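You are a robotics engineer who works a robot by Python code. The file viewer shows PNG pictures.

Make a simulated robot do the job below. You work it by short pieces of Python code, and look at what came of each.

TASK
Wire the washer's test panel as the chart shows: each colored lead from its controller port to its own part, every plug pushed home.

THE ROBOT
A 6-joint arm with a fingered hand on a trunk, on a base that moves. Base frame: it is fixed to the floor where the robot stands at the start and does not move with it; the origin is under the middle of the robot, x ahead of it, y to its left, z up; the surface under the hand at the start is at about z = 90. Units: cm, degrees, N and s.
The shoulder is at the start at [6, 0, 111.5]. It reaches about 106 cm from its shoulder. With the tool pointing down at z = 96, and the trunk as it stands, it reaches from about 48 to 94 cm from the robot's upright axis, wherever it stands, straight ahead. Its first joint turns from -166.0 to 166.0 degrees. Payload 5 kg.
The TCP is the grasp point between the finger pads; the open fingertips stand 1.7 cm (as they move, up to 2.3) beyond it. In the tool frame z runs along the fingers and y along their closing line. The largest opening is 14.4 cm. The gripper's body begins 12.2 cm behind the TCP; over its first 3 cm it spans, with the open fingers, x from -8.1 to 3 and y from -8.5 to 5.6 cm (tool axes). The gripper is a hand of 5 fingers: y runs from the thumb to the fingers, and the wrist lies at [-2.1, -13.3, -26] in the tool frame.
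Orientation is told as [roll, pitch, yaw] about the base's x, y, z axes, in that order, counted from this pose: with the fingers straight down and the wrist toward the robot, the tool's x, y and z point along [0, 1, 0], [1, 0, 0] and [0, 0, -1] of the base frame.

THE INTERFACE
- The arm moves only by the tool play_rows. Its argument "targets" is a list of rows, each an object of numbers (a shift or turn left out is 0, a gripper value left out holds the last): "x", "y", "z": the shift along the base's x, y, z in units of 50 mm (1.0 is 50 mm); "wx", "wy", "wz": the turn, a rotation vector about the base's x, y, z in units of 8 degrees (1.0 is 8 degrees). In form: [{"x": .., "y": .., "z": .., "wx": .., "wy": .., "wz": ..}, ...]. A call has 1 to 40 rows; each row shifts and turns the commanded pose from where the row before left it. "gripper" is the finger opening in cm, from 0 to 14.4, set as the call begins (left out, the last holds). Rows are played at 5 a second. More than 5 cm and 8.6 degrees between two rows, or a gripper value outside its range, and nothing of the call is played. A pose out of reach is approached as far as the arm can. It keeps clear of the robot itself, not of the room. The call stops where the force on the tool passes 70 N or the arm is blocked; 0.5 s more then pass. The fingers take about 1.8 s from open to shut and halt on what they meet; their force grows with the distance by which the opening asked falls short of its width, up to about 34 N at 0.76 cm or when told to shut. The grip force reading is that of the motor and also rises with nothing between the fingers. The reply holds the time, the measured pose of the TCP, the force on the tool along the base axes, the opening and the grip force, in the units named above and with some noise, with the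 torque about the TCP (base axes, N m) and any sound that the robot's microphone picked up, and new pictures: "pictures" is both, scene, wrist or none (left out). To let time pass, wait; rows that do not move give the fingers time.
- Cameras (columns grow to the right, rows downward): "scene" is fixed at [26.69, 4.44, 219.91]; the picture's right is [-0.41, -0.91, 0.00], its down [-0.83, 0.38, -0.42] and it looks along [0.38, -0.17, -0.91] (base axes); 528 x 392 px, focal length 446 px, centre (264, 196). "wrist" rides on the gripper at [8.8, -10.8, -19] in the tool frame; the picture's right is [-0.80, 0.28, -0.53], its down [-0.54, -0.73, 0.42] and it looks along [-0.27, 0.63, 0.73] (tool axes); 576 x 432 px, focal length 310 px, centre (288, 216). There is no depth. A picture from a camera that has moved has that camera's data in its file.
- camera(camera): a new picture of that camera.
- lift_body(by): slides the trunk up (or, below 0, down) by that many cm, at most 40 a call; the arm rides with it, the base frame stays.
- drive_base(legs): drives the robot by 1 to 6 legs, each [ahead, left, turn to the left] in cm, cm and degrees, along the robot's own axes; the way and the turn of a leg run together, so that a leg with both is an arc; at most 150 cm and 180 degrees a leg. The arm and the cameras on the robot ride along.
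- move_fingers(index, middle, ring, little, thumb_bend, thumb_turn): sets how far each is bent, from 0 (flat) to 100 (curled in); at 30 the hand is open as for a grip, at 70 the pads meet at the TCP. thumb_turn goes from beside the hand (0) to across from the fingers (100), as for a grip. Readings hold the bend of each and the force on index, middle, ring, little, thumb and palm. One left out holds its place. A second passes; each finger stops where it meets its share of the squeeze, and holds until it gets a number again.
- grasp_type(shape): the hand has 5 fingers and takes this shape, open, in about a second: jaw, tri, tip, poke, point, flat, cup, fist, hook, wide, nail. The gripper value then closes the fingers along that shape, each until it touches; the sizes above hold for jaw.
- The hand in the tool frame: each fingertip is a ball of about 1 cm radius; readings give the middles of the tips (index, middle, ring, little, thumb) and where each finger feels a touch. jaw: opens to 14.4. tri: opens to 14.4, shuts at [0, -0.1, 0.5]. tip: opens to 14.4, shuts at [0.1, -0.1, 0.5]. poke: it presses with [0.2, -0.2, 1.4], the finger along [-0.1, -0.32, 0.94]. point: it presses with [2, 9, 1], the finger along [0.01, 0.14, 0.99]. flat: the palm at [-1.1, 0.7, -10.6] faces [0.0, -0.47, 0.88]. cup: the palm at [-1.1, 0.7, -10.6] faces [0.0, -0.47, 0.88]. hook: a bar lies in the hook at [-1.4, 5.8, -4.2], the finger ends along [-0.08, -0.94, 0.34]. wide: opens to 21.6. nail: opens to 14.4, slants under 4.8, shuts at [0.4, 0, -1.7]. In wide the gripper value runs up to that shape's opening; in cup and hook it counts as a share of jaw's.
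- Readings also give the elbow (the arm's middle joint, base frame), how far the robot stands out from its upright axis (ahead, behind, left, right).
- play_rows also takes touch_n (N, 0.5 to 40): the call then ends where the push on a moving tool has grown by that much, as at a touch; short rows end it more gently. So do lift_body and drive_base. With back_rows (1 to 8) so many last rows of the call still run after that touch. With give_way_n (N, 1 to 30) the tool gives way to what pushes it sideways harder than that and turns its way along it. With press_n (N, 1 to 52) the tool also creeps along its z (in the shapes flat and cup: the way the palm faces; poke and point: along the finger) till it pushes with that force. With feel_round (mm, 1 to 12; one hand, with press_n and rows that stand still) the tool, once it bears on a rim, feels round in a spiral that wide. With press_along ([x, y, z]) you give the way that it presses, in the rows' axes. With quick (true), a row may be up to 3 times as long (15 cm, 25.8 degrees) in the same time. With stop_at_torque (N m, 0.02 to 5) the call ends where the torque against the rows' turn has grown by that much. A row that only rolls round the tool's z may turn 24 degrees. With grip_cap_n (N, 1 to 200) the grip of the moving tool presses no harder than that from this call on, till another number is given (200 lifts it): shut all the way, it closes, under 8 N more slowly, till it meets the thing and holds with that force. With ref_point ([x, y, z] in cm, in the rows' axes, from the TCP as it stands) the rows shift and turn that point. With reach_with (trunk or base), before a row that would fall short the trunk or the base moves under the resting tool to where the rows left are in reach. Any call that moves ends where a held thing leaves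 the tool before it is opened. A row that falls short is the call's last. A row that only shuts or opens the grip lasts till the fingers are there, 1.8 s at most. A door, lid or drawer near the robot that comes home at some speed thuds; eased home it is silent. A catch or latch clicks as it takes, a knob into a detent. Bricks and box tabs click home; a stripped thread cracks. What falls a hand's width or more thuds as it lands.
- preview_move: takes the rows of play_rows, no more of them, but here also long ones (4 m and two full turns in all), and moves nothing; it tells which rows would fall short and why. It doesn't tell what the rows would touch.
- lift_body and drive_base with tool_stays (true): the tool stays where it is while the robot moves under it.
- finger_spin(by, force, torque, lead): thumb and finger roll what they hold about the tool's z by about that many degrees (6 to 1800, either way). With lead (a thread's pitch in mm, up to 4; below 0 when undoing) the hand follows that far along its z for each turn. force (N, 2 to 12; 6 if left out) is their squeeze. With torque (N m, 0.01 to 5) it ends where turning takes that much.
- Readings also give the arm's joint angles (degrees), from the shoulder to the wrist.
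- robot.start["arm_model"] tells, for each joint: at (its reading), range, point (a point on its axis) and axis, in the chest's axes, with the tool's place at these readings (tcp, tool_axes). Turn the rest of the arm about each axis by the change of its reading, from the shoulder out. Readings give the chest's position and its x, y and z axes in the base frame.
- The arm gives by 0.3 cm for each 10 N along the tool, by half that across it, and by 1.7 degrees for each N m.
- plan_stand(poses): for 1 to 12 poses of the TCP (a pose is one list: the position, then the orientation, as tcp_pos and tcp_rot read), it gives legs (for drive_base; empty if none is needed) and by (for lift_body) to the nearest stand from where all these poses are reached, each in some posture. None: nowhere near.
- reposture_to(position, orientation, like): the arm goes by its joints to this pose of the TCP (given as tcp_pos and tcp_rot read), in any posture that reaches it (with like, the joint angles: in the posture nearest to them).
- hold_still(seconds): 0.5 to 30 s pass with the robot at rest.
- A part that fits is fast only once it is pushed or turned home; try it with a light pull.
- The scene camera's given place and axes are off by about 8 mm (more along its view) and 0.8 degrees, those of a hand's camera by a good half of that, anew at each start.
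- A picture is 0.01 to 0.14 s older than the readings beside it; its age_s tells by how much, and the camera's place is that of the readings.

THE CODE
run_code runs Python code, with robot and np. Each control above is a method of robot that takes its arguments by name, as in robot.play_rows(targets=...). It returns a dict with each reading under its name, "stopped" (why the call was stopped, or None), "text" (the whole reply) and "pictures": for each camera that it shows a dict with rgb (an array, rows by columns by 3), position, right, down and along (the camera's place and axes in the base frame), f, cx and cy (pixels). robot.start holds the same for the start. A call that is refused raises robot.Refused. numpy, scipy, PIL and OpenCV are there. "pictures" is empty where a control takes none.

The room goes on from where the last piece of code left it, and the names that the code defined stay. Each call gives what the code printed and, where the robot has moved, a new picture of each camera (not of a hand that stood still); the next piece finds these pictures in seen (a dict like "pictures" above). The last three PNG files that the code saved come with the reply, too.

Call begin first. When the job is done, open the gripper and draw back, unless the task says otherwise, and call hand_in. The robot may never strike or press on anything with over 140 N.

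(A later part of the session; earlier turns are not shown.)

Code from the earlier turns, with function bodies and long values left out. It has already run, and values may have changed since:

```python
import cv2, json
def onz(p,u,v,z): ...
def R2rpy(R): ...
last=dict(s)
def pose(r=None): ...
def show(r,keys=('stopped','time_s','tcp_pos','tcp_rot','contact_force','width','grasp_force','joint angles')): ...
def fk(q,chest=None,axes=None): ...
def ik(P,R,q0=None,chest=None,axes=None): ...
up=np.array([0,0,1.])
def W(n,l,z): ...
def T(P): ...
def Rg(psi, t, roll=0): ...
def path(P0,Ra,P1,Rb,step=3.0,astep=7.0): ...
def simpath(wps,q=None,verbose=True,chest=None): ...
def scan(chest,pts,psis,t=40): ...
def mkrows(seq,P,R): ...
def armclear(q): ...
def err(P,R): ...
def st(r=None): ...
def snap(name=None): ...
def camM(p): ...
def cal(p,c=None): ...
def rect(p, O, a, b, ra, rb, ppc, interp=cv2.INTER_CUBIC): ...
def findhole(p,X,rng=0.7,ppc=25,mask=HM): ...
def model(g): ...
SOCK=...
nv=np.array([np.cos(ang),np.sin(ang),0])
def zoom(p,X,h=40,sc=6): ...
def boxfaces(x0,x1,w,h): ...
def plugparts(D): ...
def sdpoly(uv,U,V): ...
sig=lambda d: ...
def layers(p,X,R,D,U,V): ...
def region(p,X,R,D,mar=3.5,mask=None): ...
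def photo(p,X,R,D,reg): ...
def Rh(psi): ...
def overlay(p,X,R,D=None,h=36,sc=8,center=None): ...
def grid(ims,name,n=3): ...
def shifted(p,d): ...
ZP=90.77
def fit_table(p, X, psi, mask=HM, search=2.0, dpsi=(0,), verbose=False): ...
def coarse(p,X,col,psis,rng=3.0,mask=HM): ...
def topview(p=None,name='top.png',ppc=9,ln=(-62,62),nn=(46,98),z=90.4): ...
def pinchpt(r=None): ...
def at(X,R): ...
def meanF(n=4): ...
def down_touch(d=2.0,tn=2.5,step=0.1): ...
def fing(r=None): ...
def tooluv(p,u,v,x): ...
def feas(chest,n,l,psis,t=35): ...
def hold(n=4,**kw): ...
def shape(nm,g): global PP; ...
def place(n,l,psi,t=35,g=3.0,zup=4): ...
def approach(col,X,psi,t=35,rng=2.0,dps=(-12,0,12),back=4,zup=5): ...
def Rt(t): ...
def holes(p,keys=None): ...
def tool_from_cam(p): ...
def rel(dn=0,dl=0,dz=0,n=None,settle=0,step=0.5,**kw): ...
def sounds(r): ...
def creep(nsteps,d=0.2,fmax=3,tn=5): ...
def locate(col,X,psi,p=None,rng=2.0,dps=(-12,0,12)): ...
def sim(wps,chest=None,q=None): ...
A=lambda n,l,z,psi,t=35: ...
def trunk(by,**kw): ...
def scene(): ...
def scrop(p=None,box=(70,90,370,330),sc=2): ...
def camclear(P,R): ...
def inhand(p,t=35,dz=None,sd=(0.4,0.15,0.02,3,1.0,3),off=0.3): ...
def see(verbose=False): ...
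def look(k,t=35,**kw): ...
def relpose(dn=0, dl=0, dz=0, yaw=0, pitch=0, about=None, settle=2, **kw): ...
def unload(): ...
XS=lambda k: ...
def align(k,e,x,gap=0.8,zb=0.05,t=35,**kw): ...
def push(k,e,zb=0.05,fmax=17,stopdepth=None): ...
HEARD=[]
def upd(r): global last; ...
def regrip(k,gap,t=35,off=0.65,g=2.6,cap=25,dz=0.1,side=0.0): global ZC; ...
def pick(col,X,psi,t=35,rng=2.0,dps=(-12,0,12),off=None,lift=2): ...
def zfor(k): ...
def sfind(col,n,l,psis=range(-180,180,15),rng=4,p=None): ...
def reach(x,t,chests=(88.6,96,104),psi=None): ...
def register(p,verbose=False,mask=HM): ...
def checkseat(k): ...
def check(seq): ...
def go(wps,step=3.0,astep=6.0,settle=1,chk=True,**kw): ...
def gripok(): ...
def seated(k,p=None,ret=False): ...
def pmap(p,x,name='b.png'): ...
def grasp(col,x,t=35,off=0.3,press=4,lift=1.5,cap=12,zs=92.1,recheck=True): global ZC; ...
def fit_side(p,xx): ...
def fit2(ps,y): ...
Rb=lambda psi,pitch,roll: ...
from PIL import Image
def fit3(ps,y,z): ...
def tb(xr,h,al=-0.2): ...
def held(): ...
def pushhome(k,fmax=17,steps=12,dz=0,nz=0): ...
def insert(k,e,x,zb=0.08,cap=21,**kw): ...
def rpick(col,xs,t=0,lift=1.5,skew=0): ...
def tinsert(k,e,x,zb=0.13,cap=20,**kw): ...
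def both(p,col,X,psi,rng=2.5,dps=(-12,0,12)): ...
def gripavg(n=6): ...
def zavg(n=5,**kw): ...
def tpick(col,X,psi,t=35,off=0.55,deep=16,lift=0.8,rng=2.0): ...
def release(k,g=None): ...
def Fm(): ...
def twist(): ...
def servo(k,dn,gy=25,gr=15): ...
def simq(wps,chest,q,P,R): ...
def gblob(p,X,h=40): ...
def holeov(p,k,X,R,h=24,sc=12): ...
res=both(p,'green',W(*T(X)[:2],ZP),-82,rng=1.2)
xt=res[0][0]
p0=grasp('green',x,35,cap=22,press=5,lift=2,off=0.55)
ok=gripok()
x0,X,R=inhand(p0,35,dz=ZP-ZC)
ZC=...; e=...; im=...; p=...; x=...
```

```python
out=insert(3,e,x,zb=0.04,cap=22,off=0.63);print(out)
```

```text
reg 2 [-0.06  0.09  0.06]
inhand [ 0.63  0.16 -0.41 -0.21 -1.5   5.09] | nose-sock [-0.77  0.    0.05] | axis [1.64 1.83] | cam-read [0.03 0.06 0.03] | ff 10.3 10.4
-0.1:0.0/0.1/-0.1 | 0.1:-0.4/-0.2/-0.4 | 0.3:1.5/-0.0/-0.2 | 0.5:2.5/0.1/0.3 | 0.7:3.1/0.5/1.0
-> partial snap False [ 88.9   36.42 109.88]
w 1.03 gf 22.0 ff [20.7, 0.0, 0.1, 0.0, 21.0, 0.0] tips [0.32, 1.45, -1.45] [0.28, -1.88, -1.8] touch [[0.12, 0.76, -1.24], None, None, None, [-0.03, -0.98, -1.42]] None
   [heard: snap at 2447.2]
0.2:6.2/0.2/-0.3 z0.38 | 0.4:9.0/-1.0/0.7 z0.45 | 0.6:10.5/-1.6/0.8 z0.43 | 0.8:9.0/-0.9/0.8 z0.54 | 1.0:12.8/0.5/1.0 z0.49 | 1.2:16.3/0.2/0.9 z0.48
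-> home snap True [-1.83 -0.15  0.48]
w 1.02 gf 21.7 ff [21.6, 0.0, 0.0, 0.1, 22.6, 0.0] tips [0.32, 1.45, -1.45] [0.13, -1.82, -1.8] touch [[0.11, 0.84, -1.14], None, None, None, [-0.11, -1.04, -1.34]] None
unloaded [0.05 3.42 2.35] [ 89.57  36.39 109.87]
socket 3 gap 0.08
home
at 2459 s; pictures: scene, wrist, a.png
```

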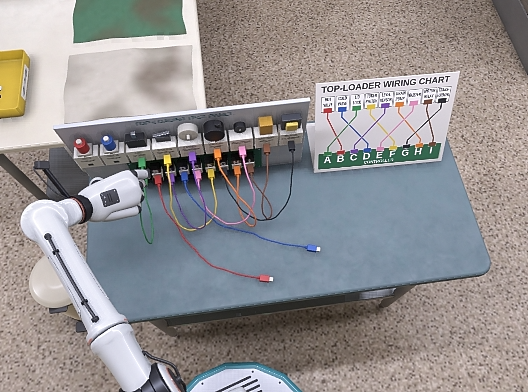

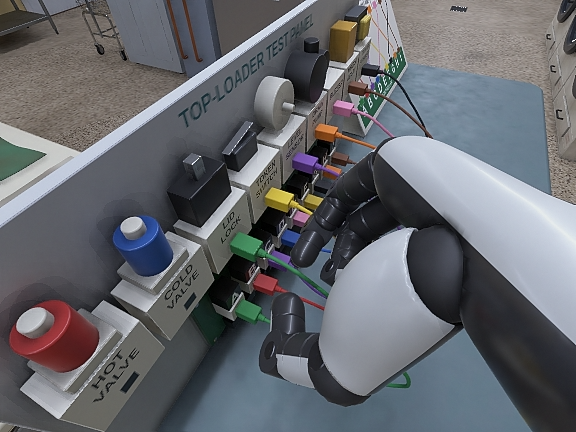

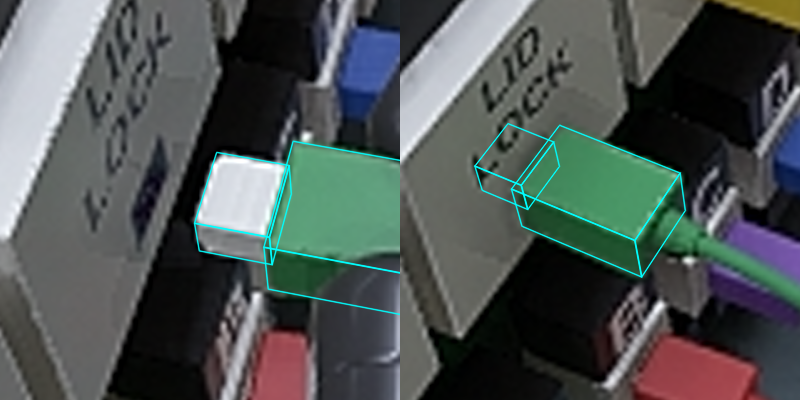

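```python
xb=sfind('blue',63,-9,psis=range(-120,-70,8),rng=4)
xr=sfind('red',57,6,psis=range(-120,-70,8),rng=4)
wps=[A(73,42,116,20),A(66,28,112,75,20),A(63,0,102,85,0)]
sim(wps+[A(xb[0],xb[1],91.2,xb[2]+180,0),A(63,-5,92,110,0),A(64.5,-4,92,135,0)])
go(wps,gripper=2.9)
x,im=rpick('blue',xb,t=0,lift=0.8)
Image.fromarray(im).save('a.png')
```

```text
blue scene [  65.34   -8.57 -108.39] rms 0.54 score 238
red scene [  58.13    6.55 -104.88] rms 0.57 score 240
[ 73.  42. 116.] q [-18.  -0.  94. -72.  83. 103.] err 0.0 m5 83 jump 4
[ 66.  28. 112.] q [ 20. -18. 111.  -2.  54.  -2.] err 0.0 m5 50 jump 10
[ 63.   0. 102.] q [ 53.  -5. 110.  13.  53. -60.] err 0.0 m5 53 jump 4
[65.34 -8.57 91.2 ] q [ 56.   9. 111.  20.  33. -51.] err 0.0 m5 33 jump 3
[63. -5. 92.] q [  61.   13.  104.   25.   63. -105.] err 0.0 m5 36 jump 8
[64.5 -4.  92. ] q [  60.   22.   91.   16.   84. -128.] err 0.0 m5 66 jump 3
blue at [  65.27   -8.6  -108.22] 0.53 385
touch z 91.17 closed z 91.0 w 1.36
w 1.35 gf 17.8 ff [14.5, 0.0, 0.0, 0.0, 14.3, 0.0] tips [0.39, 1.53, -1.57] [0.34, -1.79, -1.94] touch [[0.17, 0.74, -1.47], None, None, None, [0.12, -1.0, -1.54]] None
at 2478 s; pictures: scene, wrist, a.png
```

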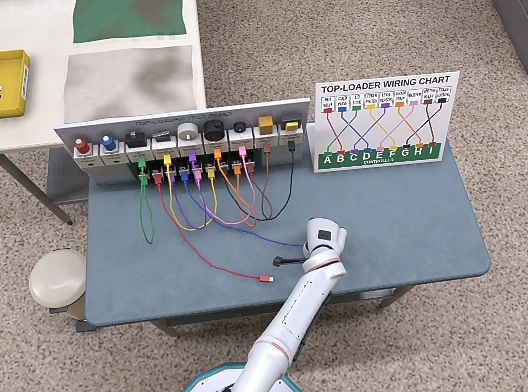

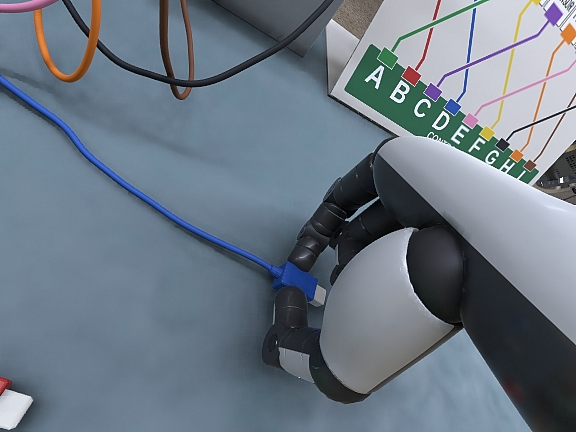

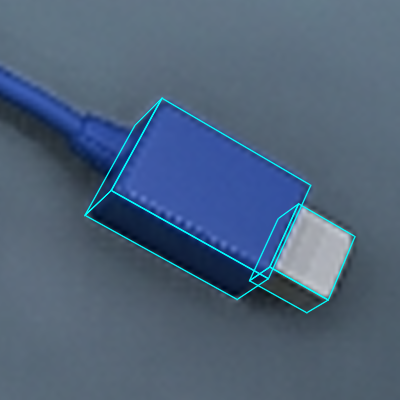

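```python
go([A(64,-7,92,90,0),A(66.3,-6.5,92,130,0)],step=1.0,astep=3);print(held())
place(66.3,-6.5,130,t=0,g=2.9)
wps=[A(66,-7,100,70,10),A(66,-8,101,10,25),A(64.5,-4.5,98,-48,35)]
sim(wps);go(wps)
x,im=approach('blue',W(66.3,-6.5,ZP),-52,35,dps=(-20,-10,0,10));Image.fromarray(im).save('a.png')
```

```text
True
placed at [66.24 -6.48 91.12] True
[ 66.  -7. 100.] q [ 59.   6. 103.  18.  51. -50.] err 0.0 m5 51 jump 6
[ 66.  -8. 101.] q [ 47.  -4. 116. -38.  34.  69.] err 0.0 m5 30 jump 9
[64.5 -4.5 98. ] q [ 25.  10. 108. -78.  88. 136.] err 0.0 m5 36 jump 10
blue at [ 66.21  -6.51 -88.01] rms 0.56 score 396
at 2498 s; pictures: scene, wrist, a.png
```

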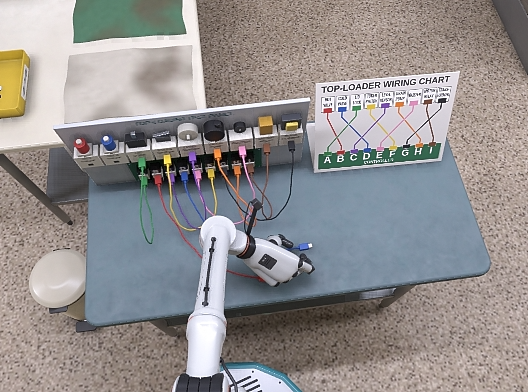

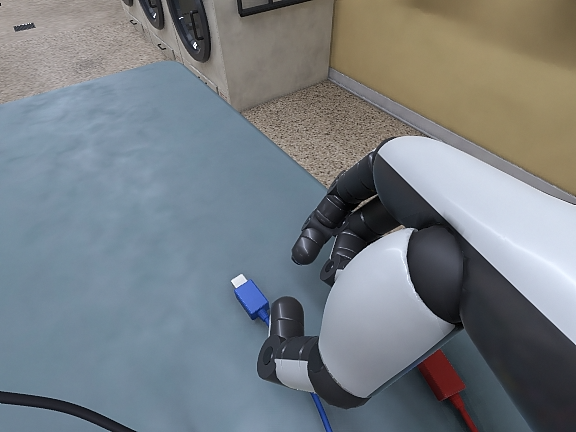

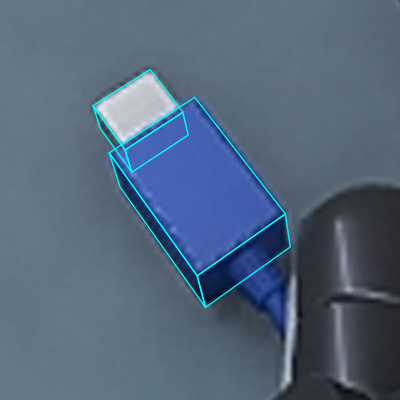

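```python
xb=x.copy();ps=-73
sim([at(W(xb[0],xb[1],95)-Rh(ps)[:,0]*2,Rg(ps,35)),A(xb[0],xb[1],91.2,ps)])
go(at(W(xb[0],xb[1],94.5)-Rh(ps)[:,0]*3,Rg(ps,35)),step=1.0,astep=3,settle=2,touch_n=5)
x,rm,sc_,p=locate('blue',W(xb[0],xb[1],ZP),xb[2],rng=1.2);print(x,rm,sc_)
P,R,pts=fk(np.array(last['joint angles']),np.array(last['chest position']));print('wrist',T(pts[5]),'cam',T(P+R@[8.8,-10.8,-19]))
Image.fromarray(scrop(box=(130,120,370,310),sc=4)).save('s.png')
```

```text
[65.63 -4.6  95.  ] q [ 25.  27.  89. -79. 111. 139.] err 0.0 m5 94 jump 4
[66.21 -6.51 91.2 ] q [ 27.  31.  89. -77. 106. 143.] err 0.0 m5 106 jump 2
[ 66.18  -6.39 -87.86] 0.6091642416745087 530.7706
wrist [ 73.16  15.65 113.15] cam [ 74.55   2.51 113.71]
at 2502 s; pictures: scene, wrist, s.png
```

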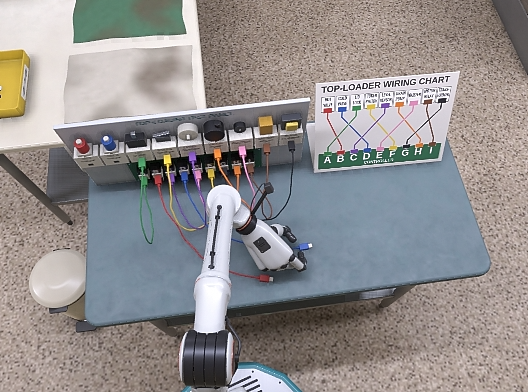

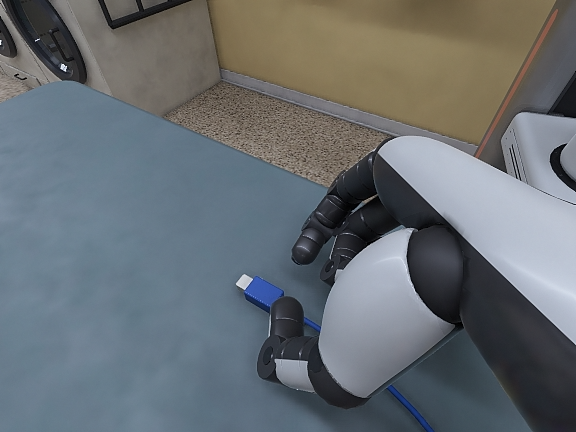

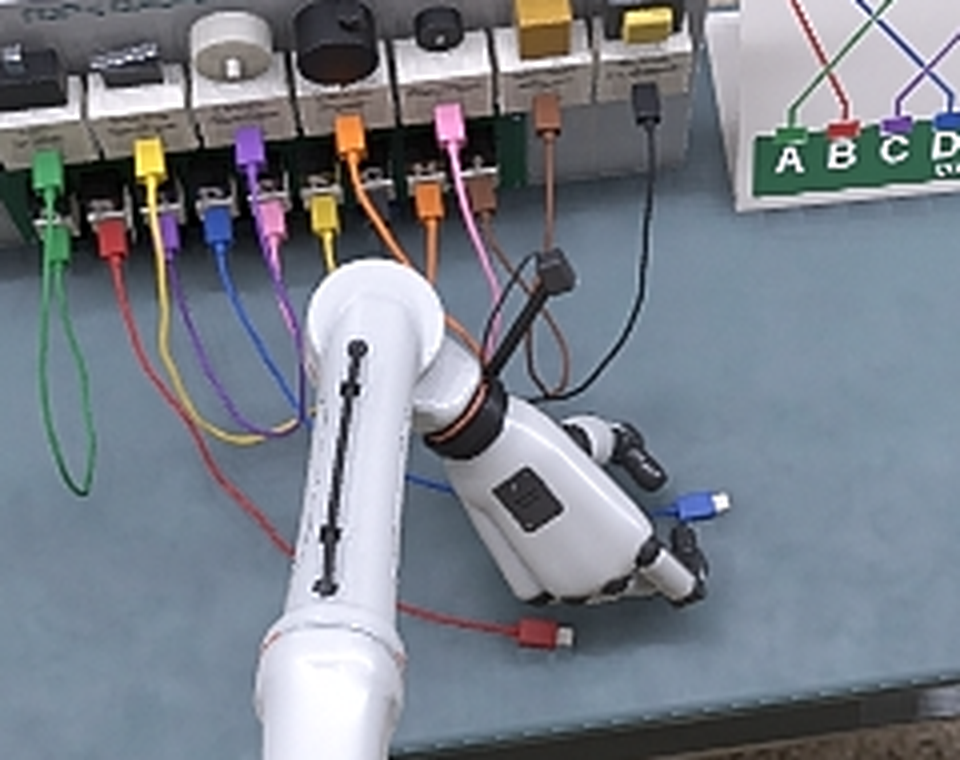

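```python
ps=-75;Xg=W(x[0],x[1],0)-0.5*Rh(x[2])[:,0]
go([at(Xg+up*93.3,Rg(ps,35)),at(Xg+up*92.1,Rg(ps,35))],step=.6,astep=3,settle=2,touch_n=4);print(Fm())
down_touch(1.4,3);z1=pinchpt()[2];print('touch z',z1)
if z1<91.45:
    hold(8,gripper=0,grip_cap_n=22,press_n=5,press_along=[0,0,-1]);print('closed z',pinchpt()[2])
    rel(0,0,1.5,step=.5,settle=2);fing();print(gripok())
    go(A(65,-5,94,-50),step=1,astep=3,settle=2)
    p=see();x0,X,R=inhand(p,dz=-0.42,off=0.5,sd=(0.4,0.3,0.02,3,2,10));print(x0);Image.fromarray(overlay(p,X,R,h=40,sc=5)).save('a.png')
```

```text
[ 0.4   0.06 -0.13]
touch z 91.3396302520309
closed z 91.0696302520309
w 1.28 gf 9.5 ff [8.6, 0.0, 0.0, 0.0, 8.5, 0.1] tips [0.45, 1.47, -1.59] [0.25, -1.99, -1.89] touch [[0.49, 0.63, -1.6], None, None, None, [0.34, -1.03, -1.8]] None
(True, array([-0.01,  0.09]))
[ 0.45  0.06 -0.42  2.31 -0.38 -5.66]
at 2513 s; pictures: scene, wrist, a.png
```

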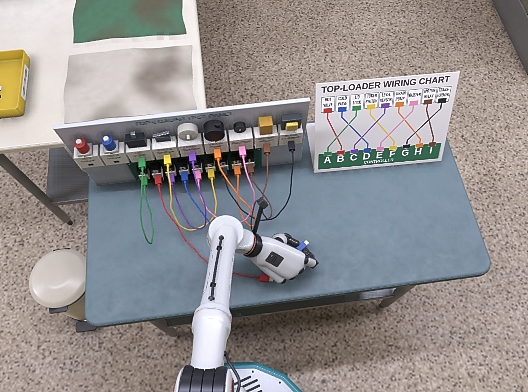

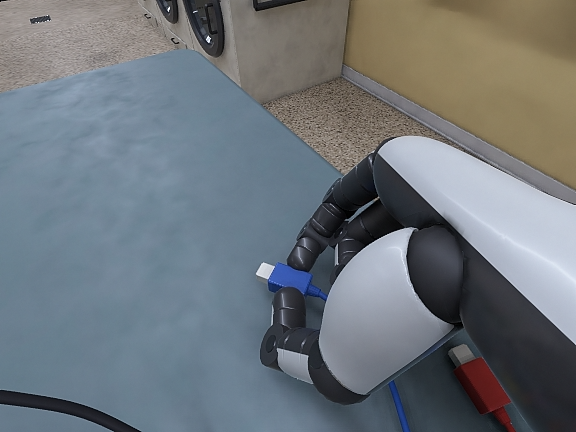

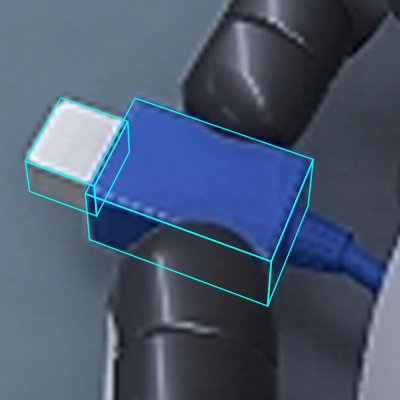

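```python
ZC=91.11;KW=dict(off=0.45,sd=(0.4,0.3,0.02,3,2,10))
wps=[A(67,0,102,-30),A(70,12,110,-10),A(71,28,112,0),A(73,43,111.5,3),A(78,44,zfor(2)+0.3,4)]
sim(wps+[A(89.5,43.6,zfor(2),5)])
go(wps,step=1.2,astep=4);print(held(),gripok(),Fm())
Image.fromarray(scrop(box=(60,120,320,320),sc=4)).save('s.png')
go(A(84.5,43.6,zfor(2),4),step=0.8,settle=3,touch_n=4);print(Fm())
p,x,e,im=look(2,**KW);fing();Image.fromarray(im).save('a.png')
```

```text
[ 67.  -0. 102.] q [ 22.   1. 112. -76.  77. 128.] err 0.0 m5 77 jump 3
[ 70.  12. 110.] q [ 10.  -7. 109. -72.  78. 113.] err 0.0 m5 77 jump 2
[ 71.  28. 112.] q [ -8.  -4. 103. -76.  88. 112.] err 0.0 m5 79 jump 2
[ 73.   43.  111.5] q [-22.  10.  88. -80. 100. 114.] err 0.0 m5 90 jump 2
[ 78.   44.  110.2] q [-20.  17.  81. -79.  97. 112.] err 0.0 m5 97 jump 3
[ 89.5  43.6 109.9] q [-13.  35.  55. -78.  96. 102.] err 0.0 m5 95 jump 5
True (True, array([0.17, 0.09])) [-0.21  0.36 -0.3 ]
[ 0.35 -0.05 -0.01]
reg 2 [-0.03 -0.    0.06]
inhand [ 0.53  0.08 -0.41  0.27 -3.71 -5.43] | nose-sock [-4.16  0.11  0.09] | axis [-1.16  3.66] | cam-read [-0.04 -0.04  0.03] | ff 8.3 8.2
w 1.18 gf 9.8 ff [8.3, 0.1, 0.0, 0.1, 8.2, 0.0] tips [0.52, 1.45, -1.65] [0.54, -1.99, -1.86] touch [[0.53, 0.76, -1.47], None, None, None, [0.45, -1.15, -1.8]] None
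at 2530 s; pictures: scene, wrist, s.png, a.png
```

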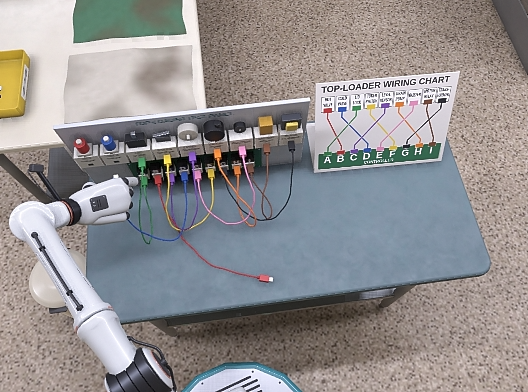

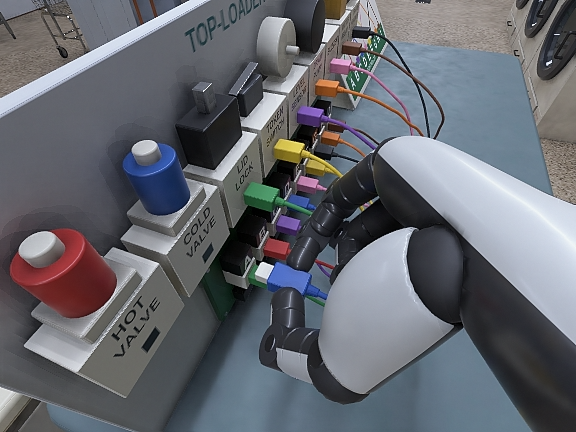

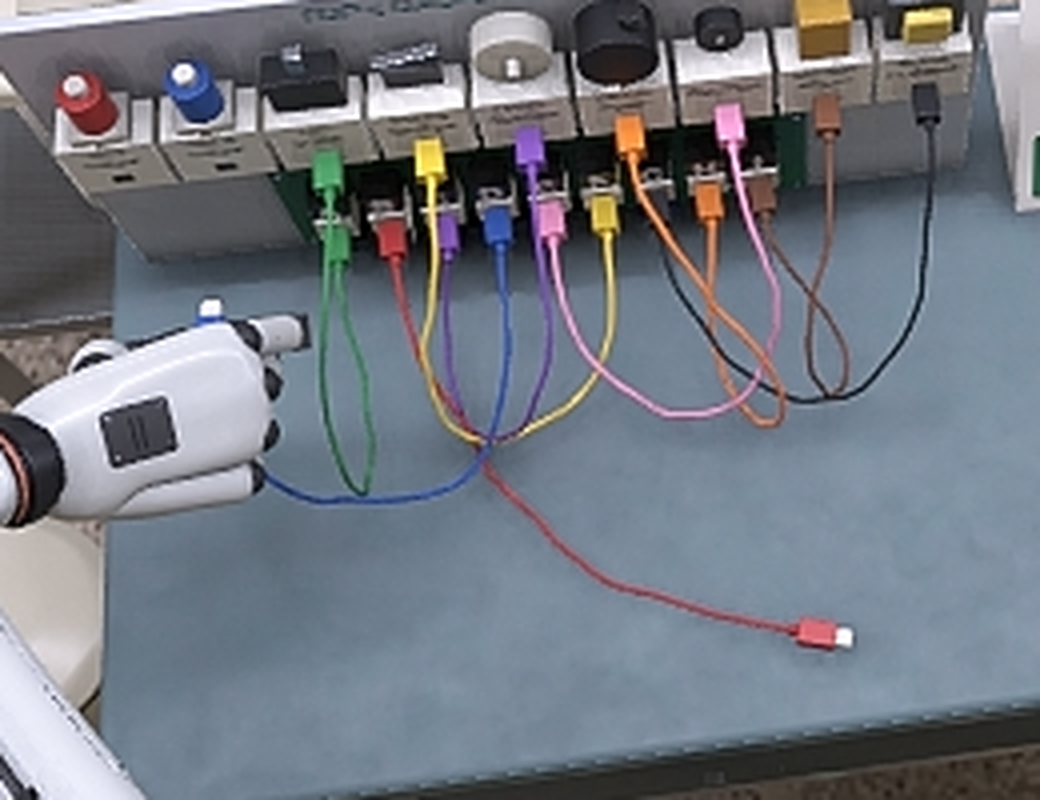

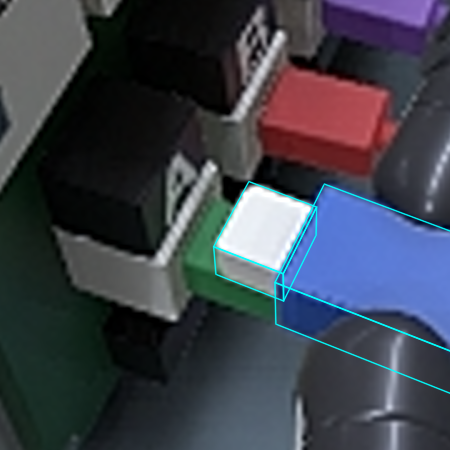

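```python
relpose(pitch=-2.5)
p,x,e,im=look(2,**KW)
out=insert(2,e,x,zb=0.04,cap=22,**KW);print(out)
```

```text
reg 2 [-0.08  0.05  0.11]
inhand [ 0.53  0.08 -0.42  0.31 -3.39 -5.53] | nose-sock [-4.13  0.12  0.05] | axis [-1.29  0.67] | cam-read [ 0.04 -0.1   0.02] | ff 8.2 8.2
reg 2 [-0.03  0.05  0.01]
inhand [ 0.52  0.08 -0.41  0.11 -2.97 -5.56] | nose-sock [-0.78 -0.02  0.06] | axis [-0.3   0.76] | cam-read [-0.01 -0.05 -0.02] | ff 8.4 8.2
-0.1:-0.4/-0.2/-0.5 | 0.1:0.2/-0.2/0.1 | 0.3:0.7/-0.0/0.1 | 0.5:2.6/-0.4/0.2 | 0.7:3.8/-0.1/0.1
-> partial snap False [ 89.18  43.45 110.04]
w 1.25 gf 21.8 ff [18.9, 0.0, 0.1, 0.0, 18.9, 0.0] tips [0.4, 1.54, -1.59] [0.41, -1.95, -1.92] touch [[0.19, 0.78, -1.34], None, None, None, [0.23, -1.14, -1.43]] None
   [heard: snap at 2543.0]
0.2:6.9/-0.8/-0.4 z0.52 | 0.4:9.9/-0.5/0.0 z0.48 | 0.6:11.1/-1.1/0.5 z0.62 | 0.8:13.1/-2.0/-0.3 z0.49 | 1.0:11.5/-1.6/0.1 z0.45 | 1.2:15.7/-1.1/-1.4 z0.41
-> home snap True [-1.61 -0.08  0.41]
w 1.26 gf 22.4 ff [20.2, 0.1, 0.0, 0.0, 19.8, 0.1] tips [0.4, 1.54, -1.59] [0.27, -1.84, -1.86] touch [[0.24, 0.81, -1.23], None, None, None, [0.14, -0.97, -1.54]] None
unloaded [ 1.86  2.08 -0.19] [ 89.69  43.41 109.99]
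socket 2 gap 0.04
home
at 2554 s; pictures: scene, wrist, a.png
```

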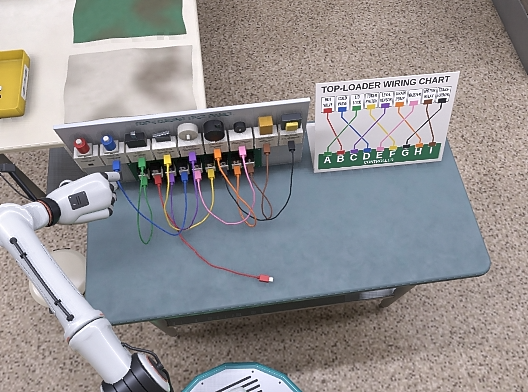

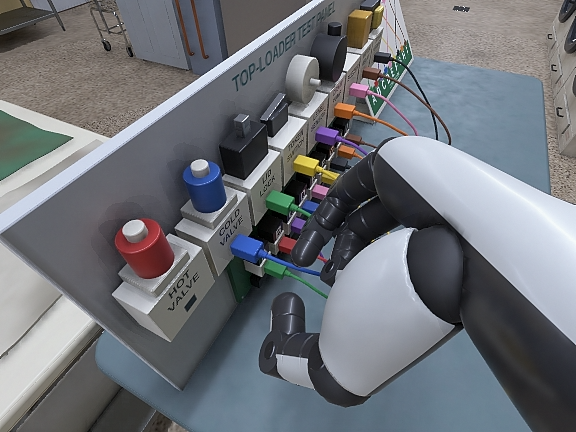

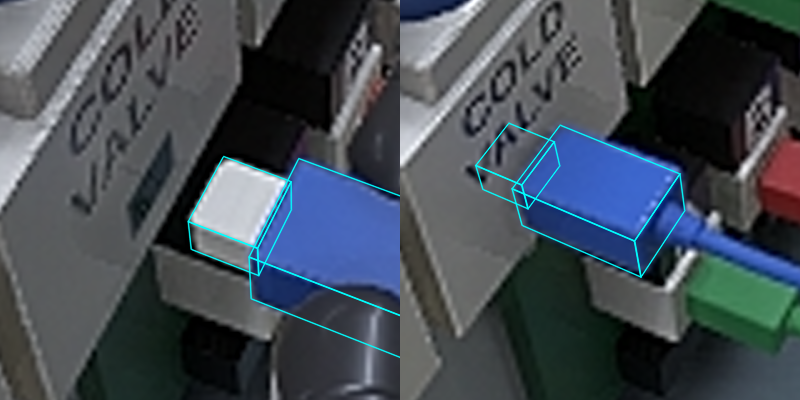

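```python
xr=sfind('red',58,6.5,psis=range(-120,-80,8),rng=3)
for ps in (-92,-100):
    sim([A(74,46,117,10),A(69,25,114,-10),A(63,10,104,-55),at(W(xr[0],xr[1],95)-Rh(ps)[:,0]*3,Rg(ps,35)),A(xr[0],xr[1],91.2,ps)])
    P,R=A(xr[0],xr[1],91.2,ps);print('wrist',T(P+R@[-2.1,-13.3,-26]),'cam',T(P+R@[8.8,-10.8,-19]))
sim([A(74,46,117,10),A(89.5,50.6,109.9,0),A(89.5,50.6,109.9,6)])
print([ (j['range']) for j in robot.start['arm_model']['joints']] if 'joints' in robot.start['arm_model'] else robot.start['arm_model'].keys())
```

```text
red scene [  58.17    6.66 -107.73] rms 0.56 score 242
[ 74.  46. 117.] q [-23.  11.  79. -80. 101. 103.] err 0.0 m5 99 jump 4
[ 69.  25. 114.] q [ -7.  -3. 100. -80. 100. 111.] err 0.0 m5 100 jump 2
[ 63.  10. 104.] q [  8.   8. 101. -83. 118. 131.] err 0.0 m5 102 jump 2
[58.28  9.66 95.  ] q [ 15.  24.  94. -75. 133. 149.] err 0.0 m5 120 jump 2
[58.17  6.66 91.2 ] q [ 18.  26.  96. -71. 124. 155.] err 0.0 m5 124 jump 3
wrist [ 71.97  22.12 109.73] cam [ 69.02   9.27 110.25]
[ 74.  46. 117.] q [-23.  11.  79. -80. 101. 103.] err 0.0 m5 99 jump 4
[ 69.  25. 114.] q [ -7.  -3. 100. -80. 100. 111.] err 0.0 m5 100 jump 2
[ 63.  10. 104.] q [  8.   8. 101. -83. 118. 131.] err 0.0 m5 102 jump 2
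[58.69  9.62 95.  ] q [ 17.  27.  88. -76. 140. 149.] err 0.0 m5 120 jump 3
[58.17  6.66 91.2 ] q [ 20.  29.  91. -71. 130. 155.] err 0.0 m5 130 jump 4
wrist [ 73.99  20.05 109.73] cam [ 69.28   7.74 110.25]
[ 74.  46. 117.] q [-23.  11.  79. -80. 101. 103.] err 0.0 m5 99 jump 4
[ 89.5  50.6 109.9] q [-19.  55.  22. -90. 120.  87.] err 0.0 m5 101 jump 16
[ 89.5  50.6 109.9] q [-18.  45.  39. -82. 106.  95.] err 0.0 m5 106 jump 11
dict_keys(['at', 'range', 'point', 'axis', 'slides', 'tcp', 'tool_axes'])
at 2554 s; pictures: none, as the robot has not moved
```

```python
ps=-97
wps=[A(74,46,118,10),A(68,25,115,-10),A(62,10,105,-55),at(W(xr[0],xr[1],95)-Rh(ps)[:,0]*3,Rg(ps,35))]
P,R=pose()
seq=[];p0,r0=P,R
for p1,r1 in wps+[A(xr[0],xr[1],91.3,ps)]:
    seq+=path(p0,r0,p1,r1,6,12);p0,r0=p1,r1
print(robot.preview_move(targets=mkrows(seq,P,R))['text'][:600])
sim([A(74,46,117,10),A(89.5,50.6,109.9,2)],chest=np.array(last['chest position'])+up*12)
```

```text
every row is in reach
fingertips at the last pose, as now bent (base frame): [[55.8, -8.8, 91.2], [60.0, -6.0, 94.5], [61.4, -3.9, 94.2], [62.2, -2.3, 94.0], [60.0, -10.5, 91.4]]
[ 74.  46. 117.] q [-23.  12.  95. -77.  87. 122.] err 0.0 m5 85 jump 4
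[ 89.5  50.6 109.9] q [-19.  46.  53. -79.  96. 114.] err 0.0 m5 87 jump 7
at 2554 s; pictures: scene, wrist
```

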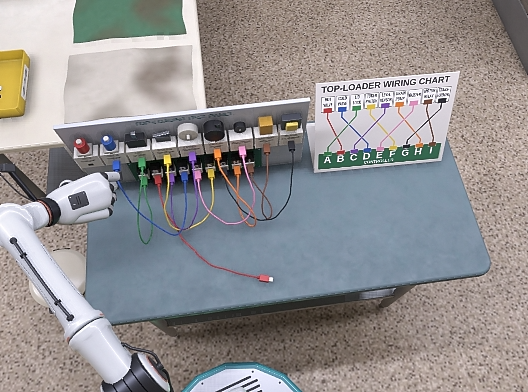

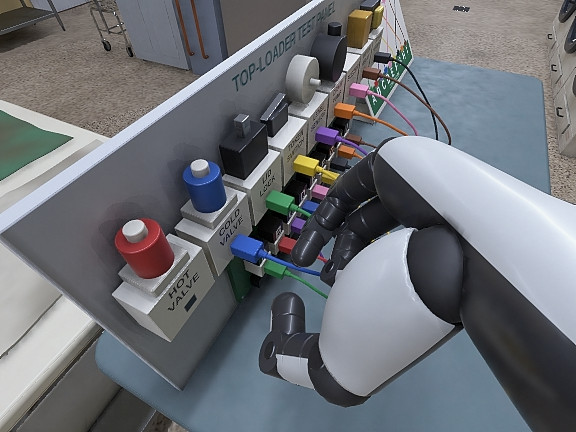

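```python
go(wps[:3],gripper=2.9);go(wps[3],step=1.5,astep=4,settle=2,touch_n=6)
x,rm,sc_,p=locate('red',W(xr[0],xr[1],ZP),xr[2],rng=1.5);print(x,rm,sc_);ims=[overlay(p,W(x[0],x[1],ZP),Rh(x[2]),h=40,sc=5)]
if rm<0.9 and abs(x[2]+107)<8:
    ps=x[2]+9;Xg=W(x[0],x[1],0)-0.55*Rh(x[2])[:,0]
    go([at(Xg+up*93.3,Rg(ps,35)),at(Xg+up*92.1,Rg(ps,35))],step=.6,astep=3,settle=2,touch_n=4);print(Fm())
    down_touch(1.4,3);z1=pinchpt()[2];print('touch z',z1)
    if z1<91.45:
        hold(8,gripper=0,grip_cap_n=22,press_n=5,press_along=[0,0,-1]);print('closed z',pinchpt()[2])
        rel(0,0,1.5,step=.5,settle=2);fing();print(gripok())
        go(A(59,9,94.5,-70),step=1,astep=3,settle=2)
        p=see();x0,X,R=inhand(p,dz=-0.42,off=0.5,sd=(0.4,0.3,0.02,3,2,10));print(x0);ims.append(overlay(p,X,R,h=40,sc=5))
grid(ims,'a.png')
```

```text
[  58.36    6.64 -107.04] 0.5230619019127323 359.17624
[ 0.11  0.18 -0.05]
touch z 91.1596302520309
closed z 91.01085218710244
w 1.36 gf 10.4 ff [7.9, 0.0, 0.0, 0.0, 8.0, 0.0] tips [0.4, 1.51, -1.61] [0.44, -1.84, -1.93] touch [[0.52, 0.76, -1.66], None, None, None, [0.27, -1.04, -1.85]] None
(True, array([-0.05,  0.08]))
[ 0.61 -0.   -0.42  0.98 -0.56 -3.14]
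at 2576 s; pictures: scene, wrist, a.png
```

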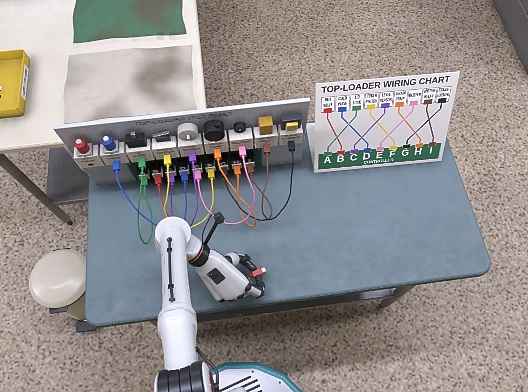

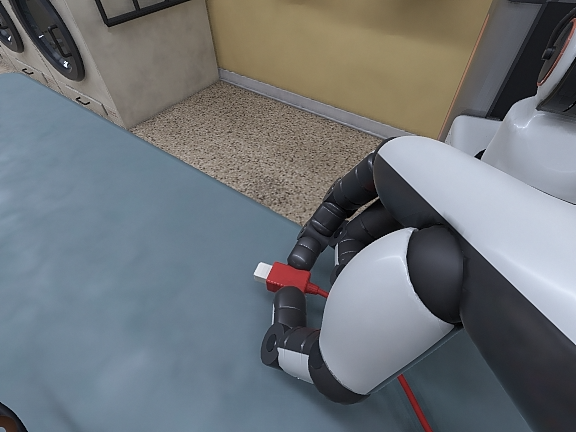

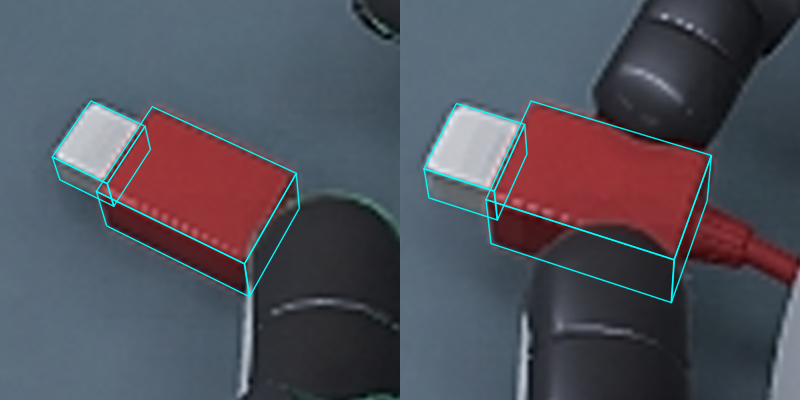

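```python
ZC=91.11;KW=dict(off=0.6,sd=(0.4,0.3,0.02,3,2,10))
wps=[A(62,15,101,-40),A(65,28,104,-15),A(66,42,104,0),A(68,53,102.5,3),A(75,53.5,102,3)]
sim(wps)
go(wps,step=1.2,astep=4);print(held(),gripok(),Fm())
trunk(8.5,touch_n=5);print(held(),gripok())
go(A(79,51.5,zfor(1)+0.3,3),step=0.8,settle=2,touch_n=4)
Image.fromarray(scrop(box=(60,120,320,320),sc=4)).save('s.png')
go(A(84.5,50.6,zfor(1),3),step=0.8,settle=3,touch_n=4);print(Fm())
p,x,e,im=look(1,**KW);fing();Image.fromarray(im).save('a.png')
```

```text
[ 62.  15. 101.] q [  0.   2. 113. -79. 105. 137.] err 0.0 m5 105 jump 2
[ 65.  28. 104.] q [-14.  -2. 112. -79.  99. 130.] err 0.0 m5 99 jump 2
[ 66.  42. 104.] q [-27.   4. 106. -79.  97. 129.] err 0.0 m5 97 jump 2
[ 68.   53.  102.5] q [-34.  18.  91. -80. 102. 128.] err 0.0 m5 98 jump 3
[ 75.   53.5 102. ] q [-29.  26.  79. -80. 100. 123.] err 0.0 m5 100 jump 3
True (True, array([ 0.03, -0.18])) [-0.08 -0.44 -0.5 ]
True (True, array([ 0.05, -0.18]))
[ 0.29  0.2  -0.16]
reg 1 [-0.04  0.02 -0.03]
inhand [ 0.66 -0.01 -0.41  0.53 -3.21 -3.57] | nose-sock [-3.83 -0.03  0.21] | axis [-0.44  3.04] | cam-read [-0.03 -0.05 -0.03] | ff 8.1 8.0
w 1.32 gf 9.4 ff [8.1, 0.0, 0.0, 0.0, 8.0, 0.0] tips [0.4, 1.51, -1.61] [0.38, -1.93, -1.72] touch [[0.47, 0.84, -1.61], None, None, None, [0.38, -0.95, -1.92]] None
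at 2600 s; pictures: scene, wrist, s.png, a.png
```

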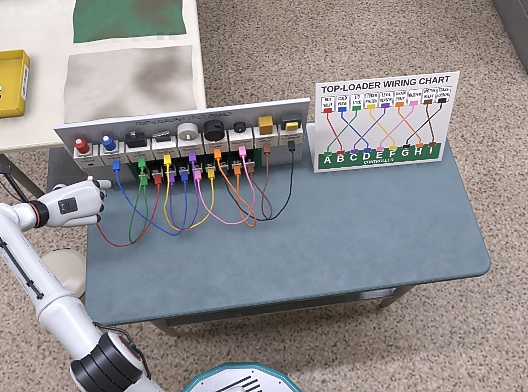

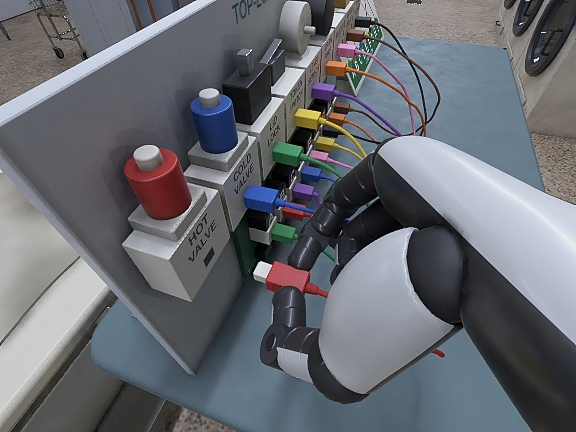

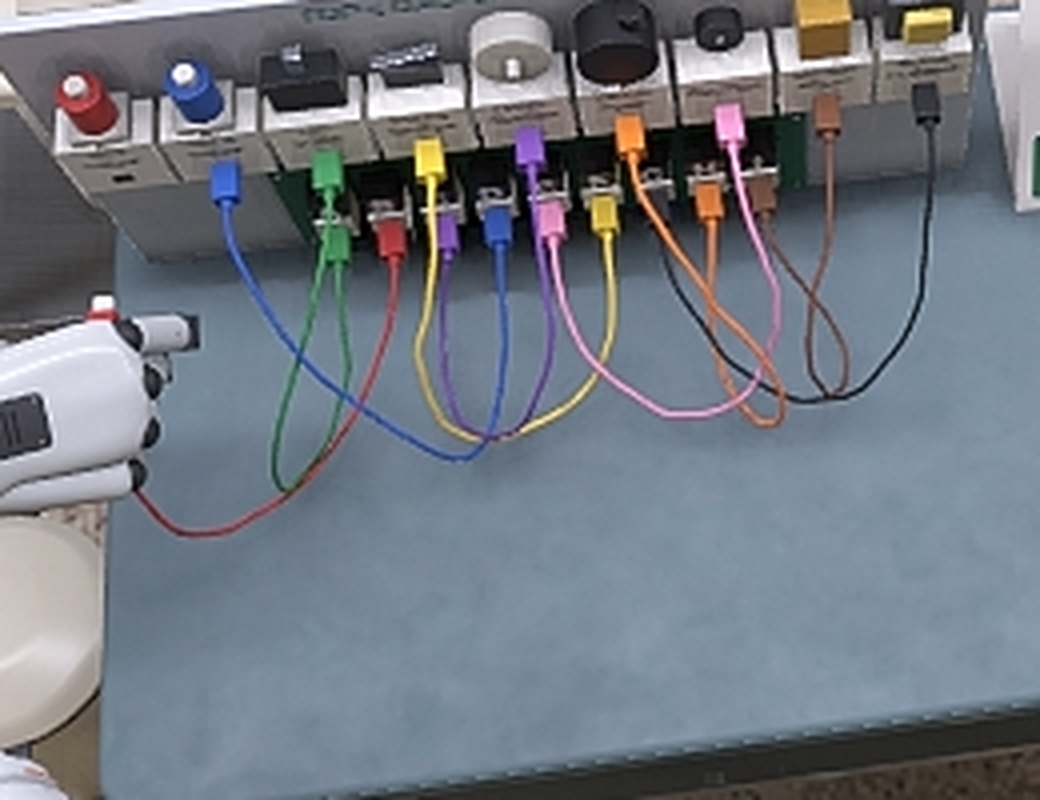

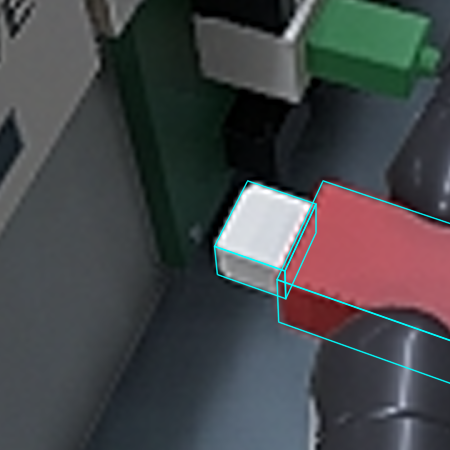

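```python
relpose(pitch=-2)
p,x,e,im=look(1,**KW)
out=insert(1,e,x,zb=0.04,cap=22,**KW);print(out)
```

```text
reg 1 [ 0.07  0.09 -0.02]
inhand [ 0.66 -0.01 -0.41  0.49 -2.69 -3.86] | nose-sock [-3.79 -0.06  0.15] | axis [-0.89  0.37] | cam-read [ 0.03 -0.03 -0.07] | ff 8.2 7.9
reg 1 [-0.09 -0.03 -0.01]
inhand [ 0.65 -0.05 -0.41  1.3  -1.86 -2.49] | nose-sock [-0.83  0.03 -0.01] | axis [ 1.42 -0.12] | cam-read [ 0.02 -0.05 -0.01] | ff 7.7 7.6
-0.1:-0.4/-0.2/-0.6 | 0.1:-0.2/0.4/0.1 | 0.3:1.1/0.2/-0.0 | 0.5:3.2/-0.7/0.0 | 0.7:4.5/-1.0/-0.5
-> partial snap False [ 88.96  50.8  110.09]
w 1.3 gf 22.0 ff [19.0, 0.0, 0.0, 0.0, 18.4, 0.0] tips [0.35, 1.6, -1.59] [0.43, -1.87, -1.9] touch [[0.18, 0.76, -1.26], None, None, None, [0.08, -0.98, -1.38]] None
   [heard: snap at 2613.4]
0.2:7.0/-1.2/0.0 z0.52 | 0.4:10.0/-2.2/-0.1 z0.47 | 0.6:13.6/-2.6/-0.4 z0.51 | 0.8:15.3/-2.7/-1.1 z0.62 | 1.0:13.4/-2.2/-0.3 z0.66 | 1.2:12.0/-1.5/-0.1 z0.63 | 1.4:15.0/-0.0/-0.6 z0.58
-> home snap True [-1.64 -0.12  0.58]
w 1.32 gf 22.3 ff [18.3, 0.0, 0.1, 0.0, 18.6, 0.0] tips [0.42, 1.58, -1.61] [0.42, -1.81, -1.91] touch [[0.23, 0.88, -1.25], None, None, None, [0.29, -0.96, -1.49]] None
unloaded [-1.93  0.46 -1.54] [ 89.98  50.45 109.97]
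socket 1 gap 0.04
home
at 2623 s; pictures: scene, wrist, a.png
```

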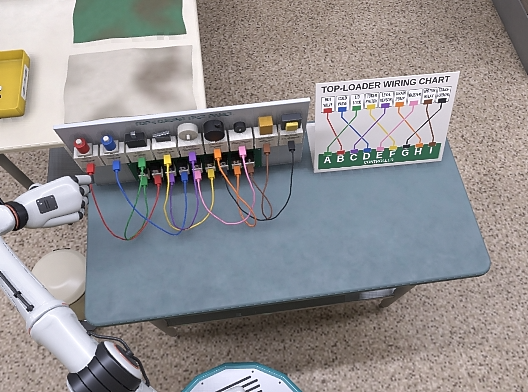

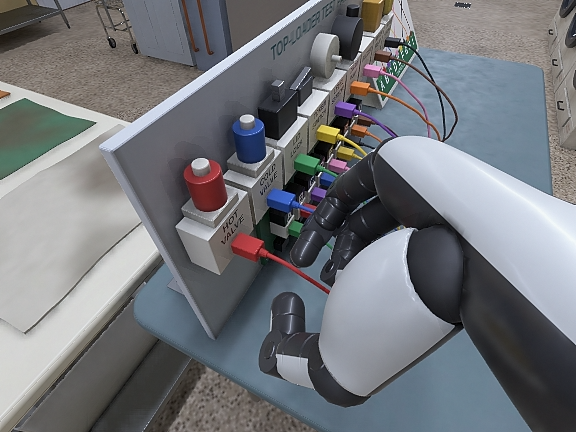

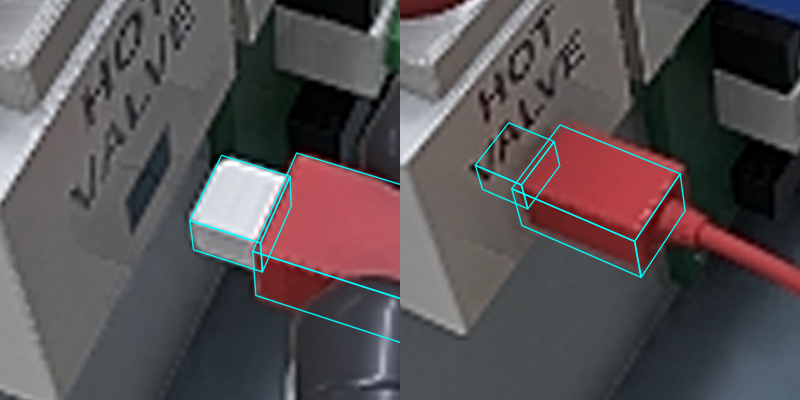

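```python
print(len(HEARD),HEARD)
views=[]
go(A(82,54,116,5),step=1.5)
trunk(-6,tool_stays=True)
for l in (48,40,32,24,16,8,0,-6):
    go(A(83,l,115.5,0),step=2,settle=3,touch_n=6);views.append((l,cal(snap())))
def best(k):
    S=T(SOCK[k]);want=S[1]+(3 if isinstance(k,str) else 2)
    return min(views,key=lambda v:abs(v[0]-want))[1]
def tag(im,s):
    im=im.copy();cv2.putText(im,str(s),(6,26),0,.9,(255,255,0),2);return im
grid([tag(zoom(best(k),SOCK[k]-nv*1.2,22,8),k) for k in range(1,10)],'a.png',5)
grid([tag(zoom(best(k),SOCK[k]-nv*1.2,22,8),k) for k in 'ABCDEFGHI'],'b.png',5)
```

```text
16 [(546.2, 'heard: snap'), (598.5, 'heard: snap'), (694.3, 'heard: snap'), (792.9, 'heard: snap'), (987.5, 'heard: snap'), (1410.0, 'heard: snap'), (1500.1, 'heard: snap'), (1557.4, 'heard: snap'), (1688.9, 'heard: snap'), (1745.8, 'heard: snap'), (1799.1, 'heard: snap'), (1995.5, 'heard: snap'), (2359.6, 'heard: snap'), (2447.2, 'heard: snap'), (2543.0, 'heard: snap'), (2613.4, 'heard: snap')]
at 2661 s; pictures: scene, wrist, a.png, b.png
```

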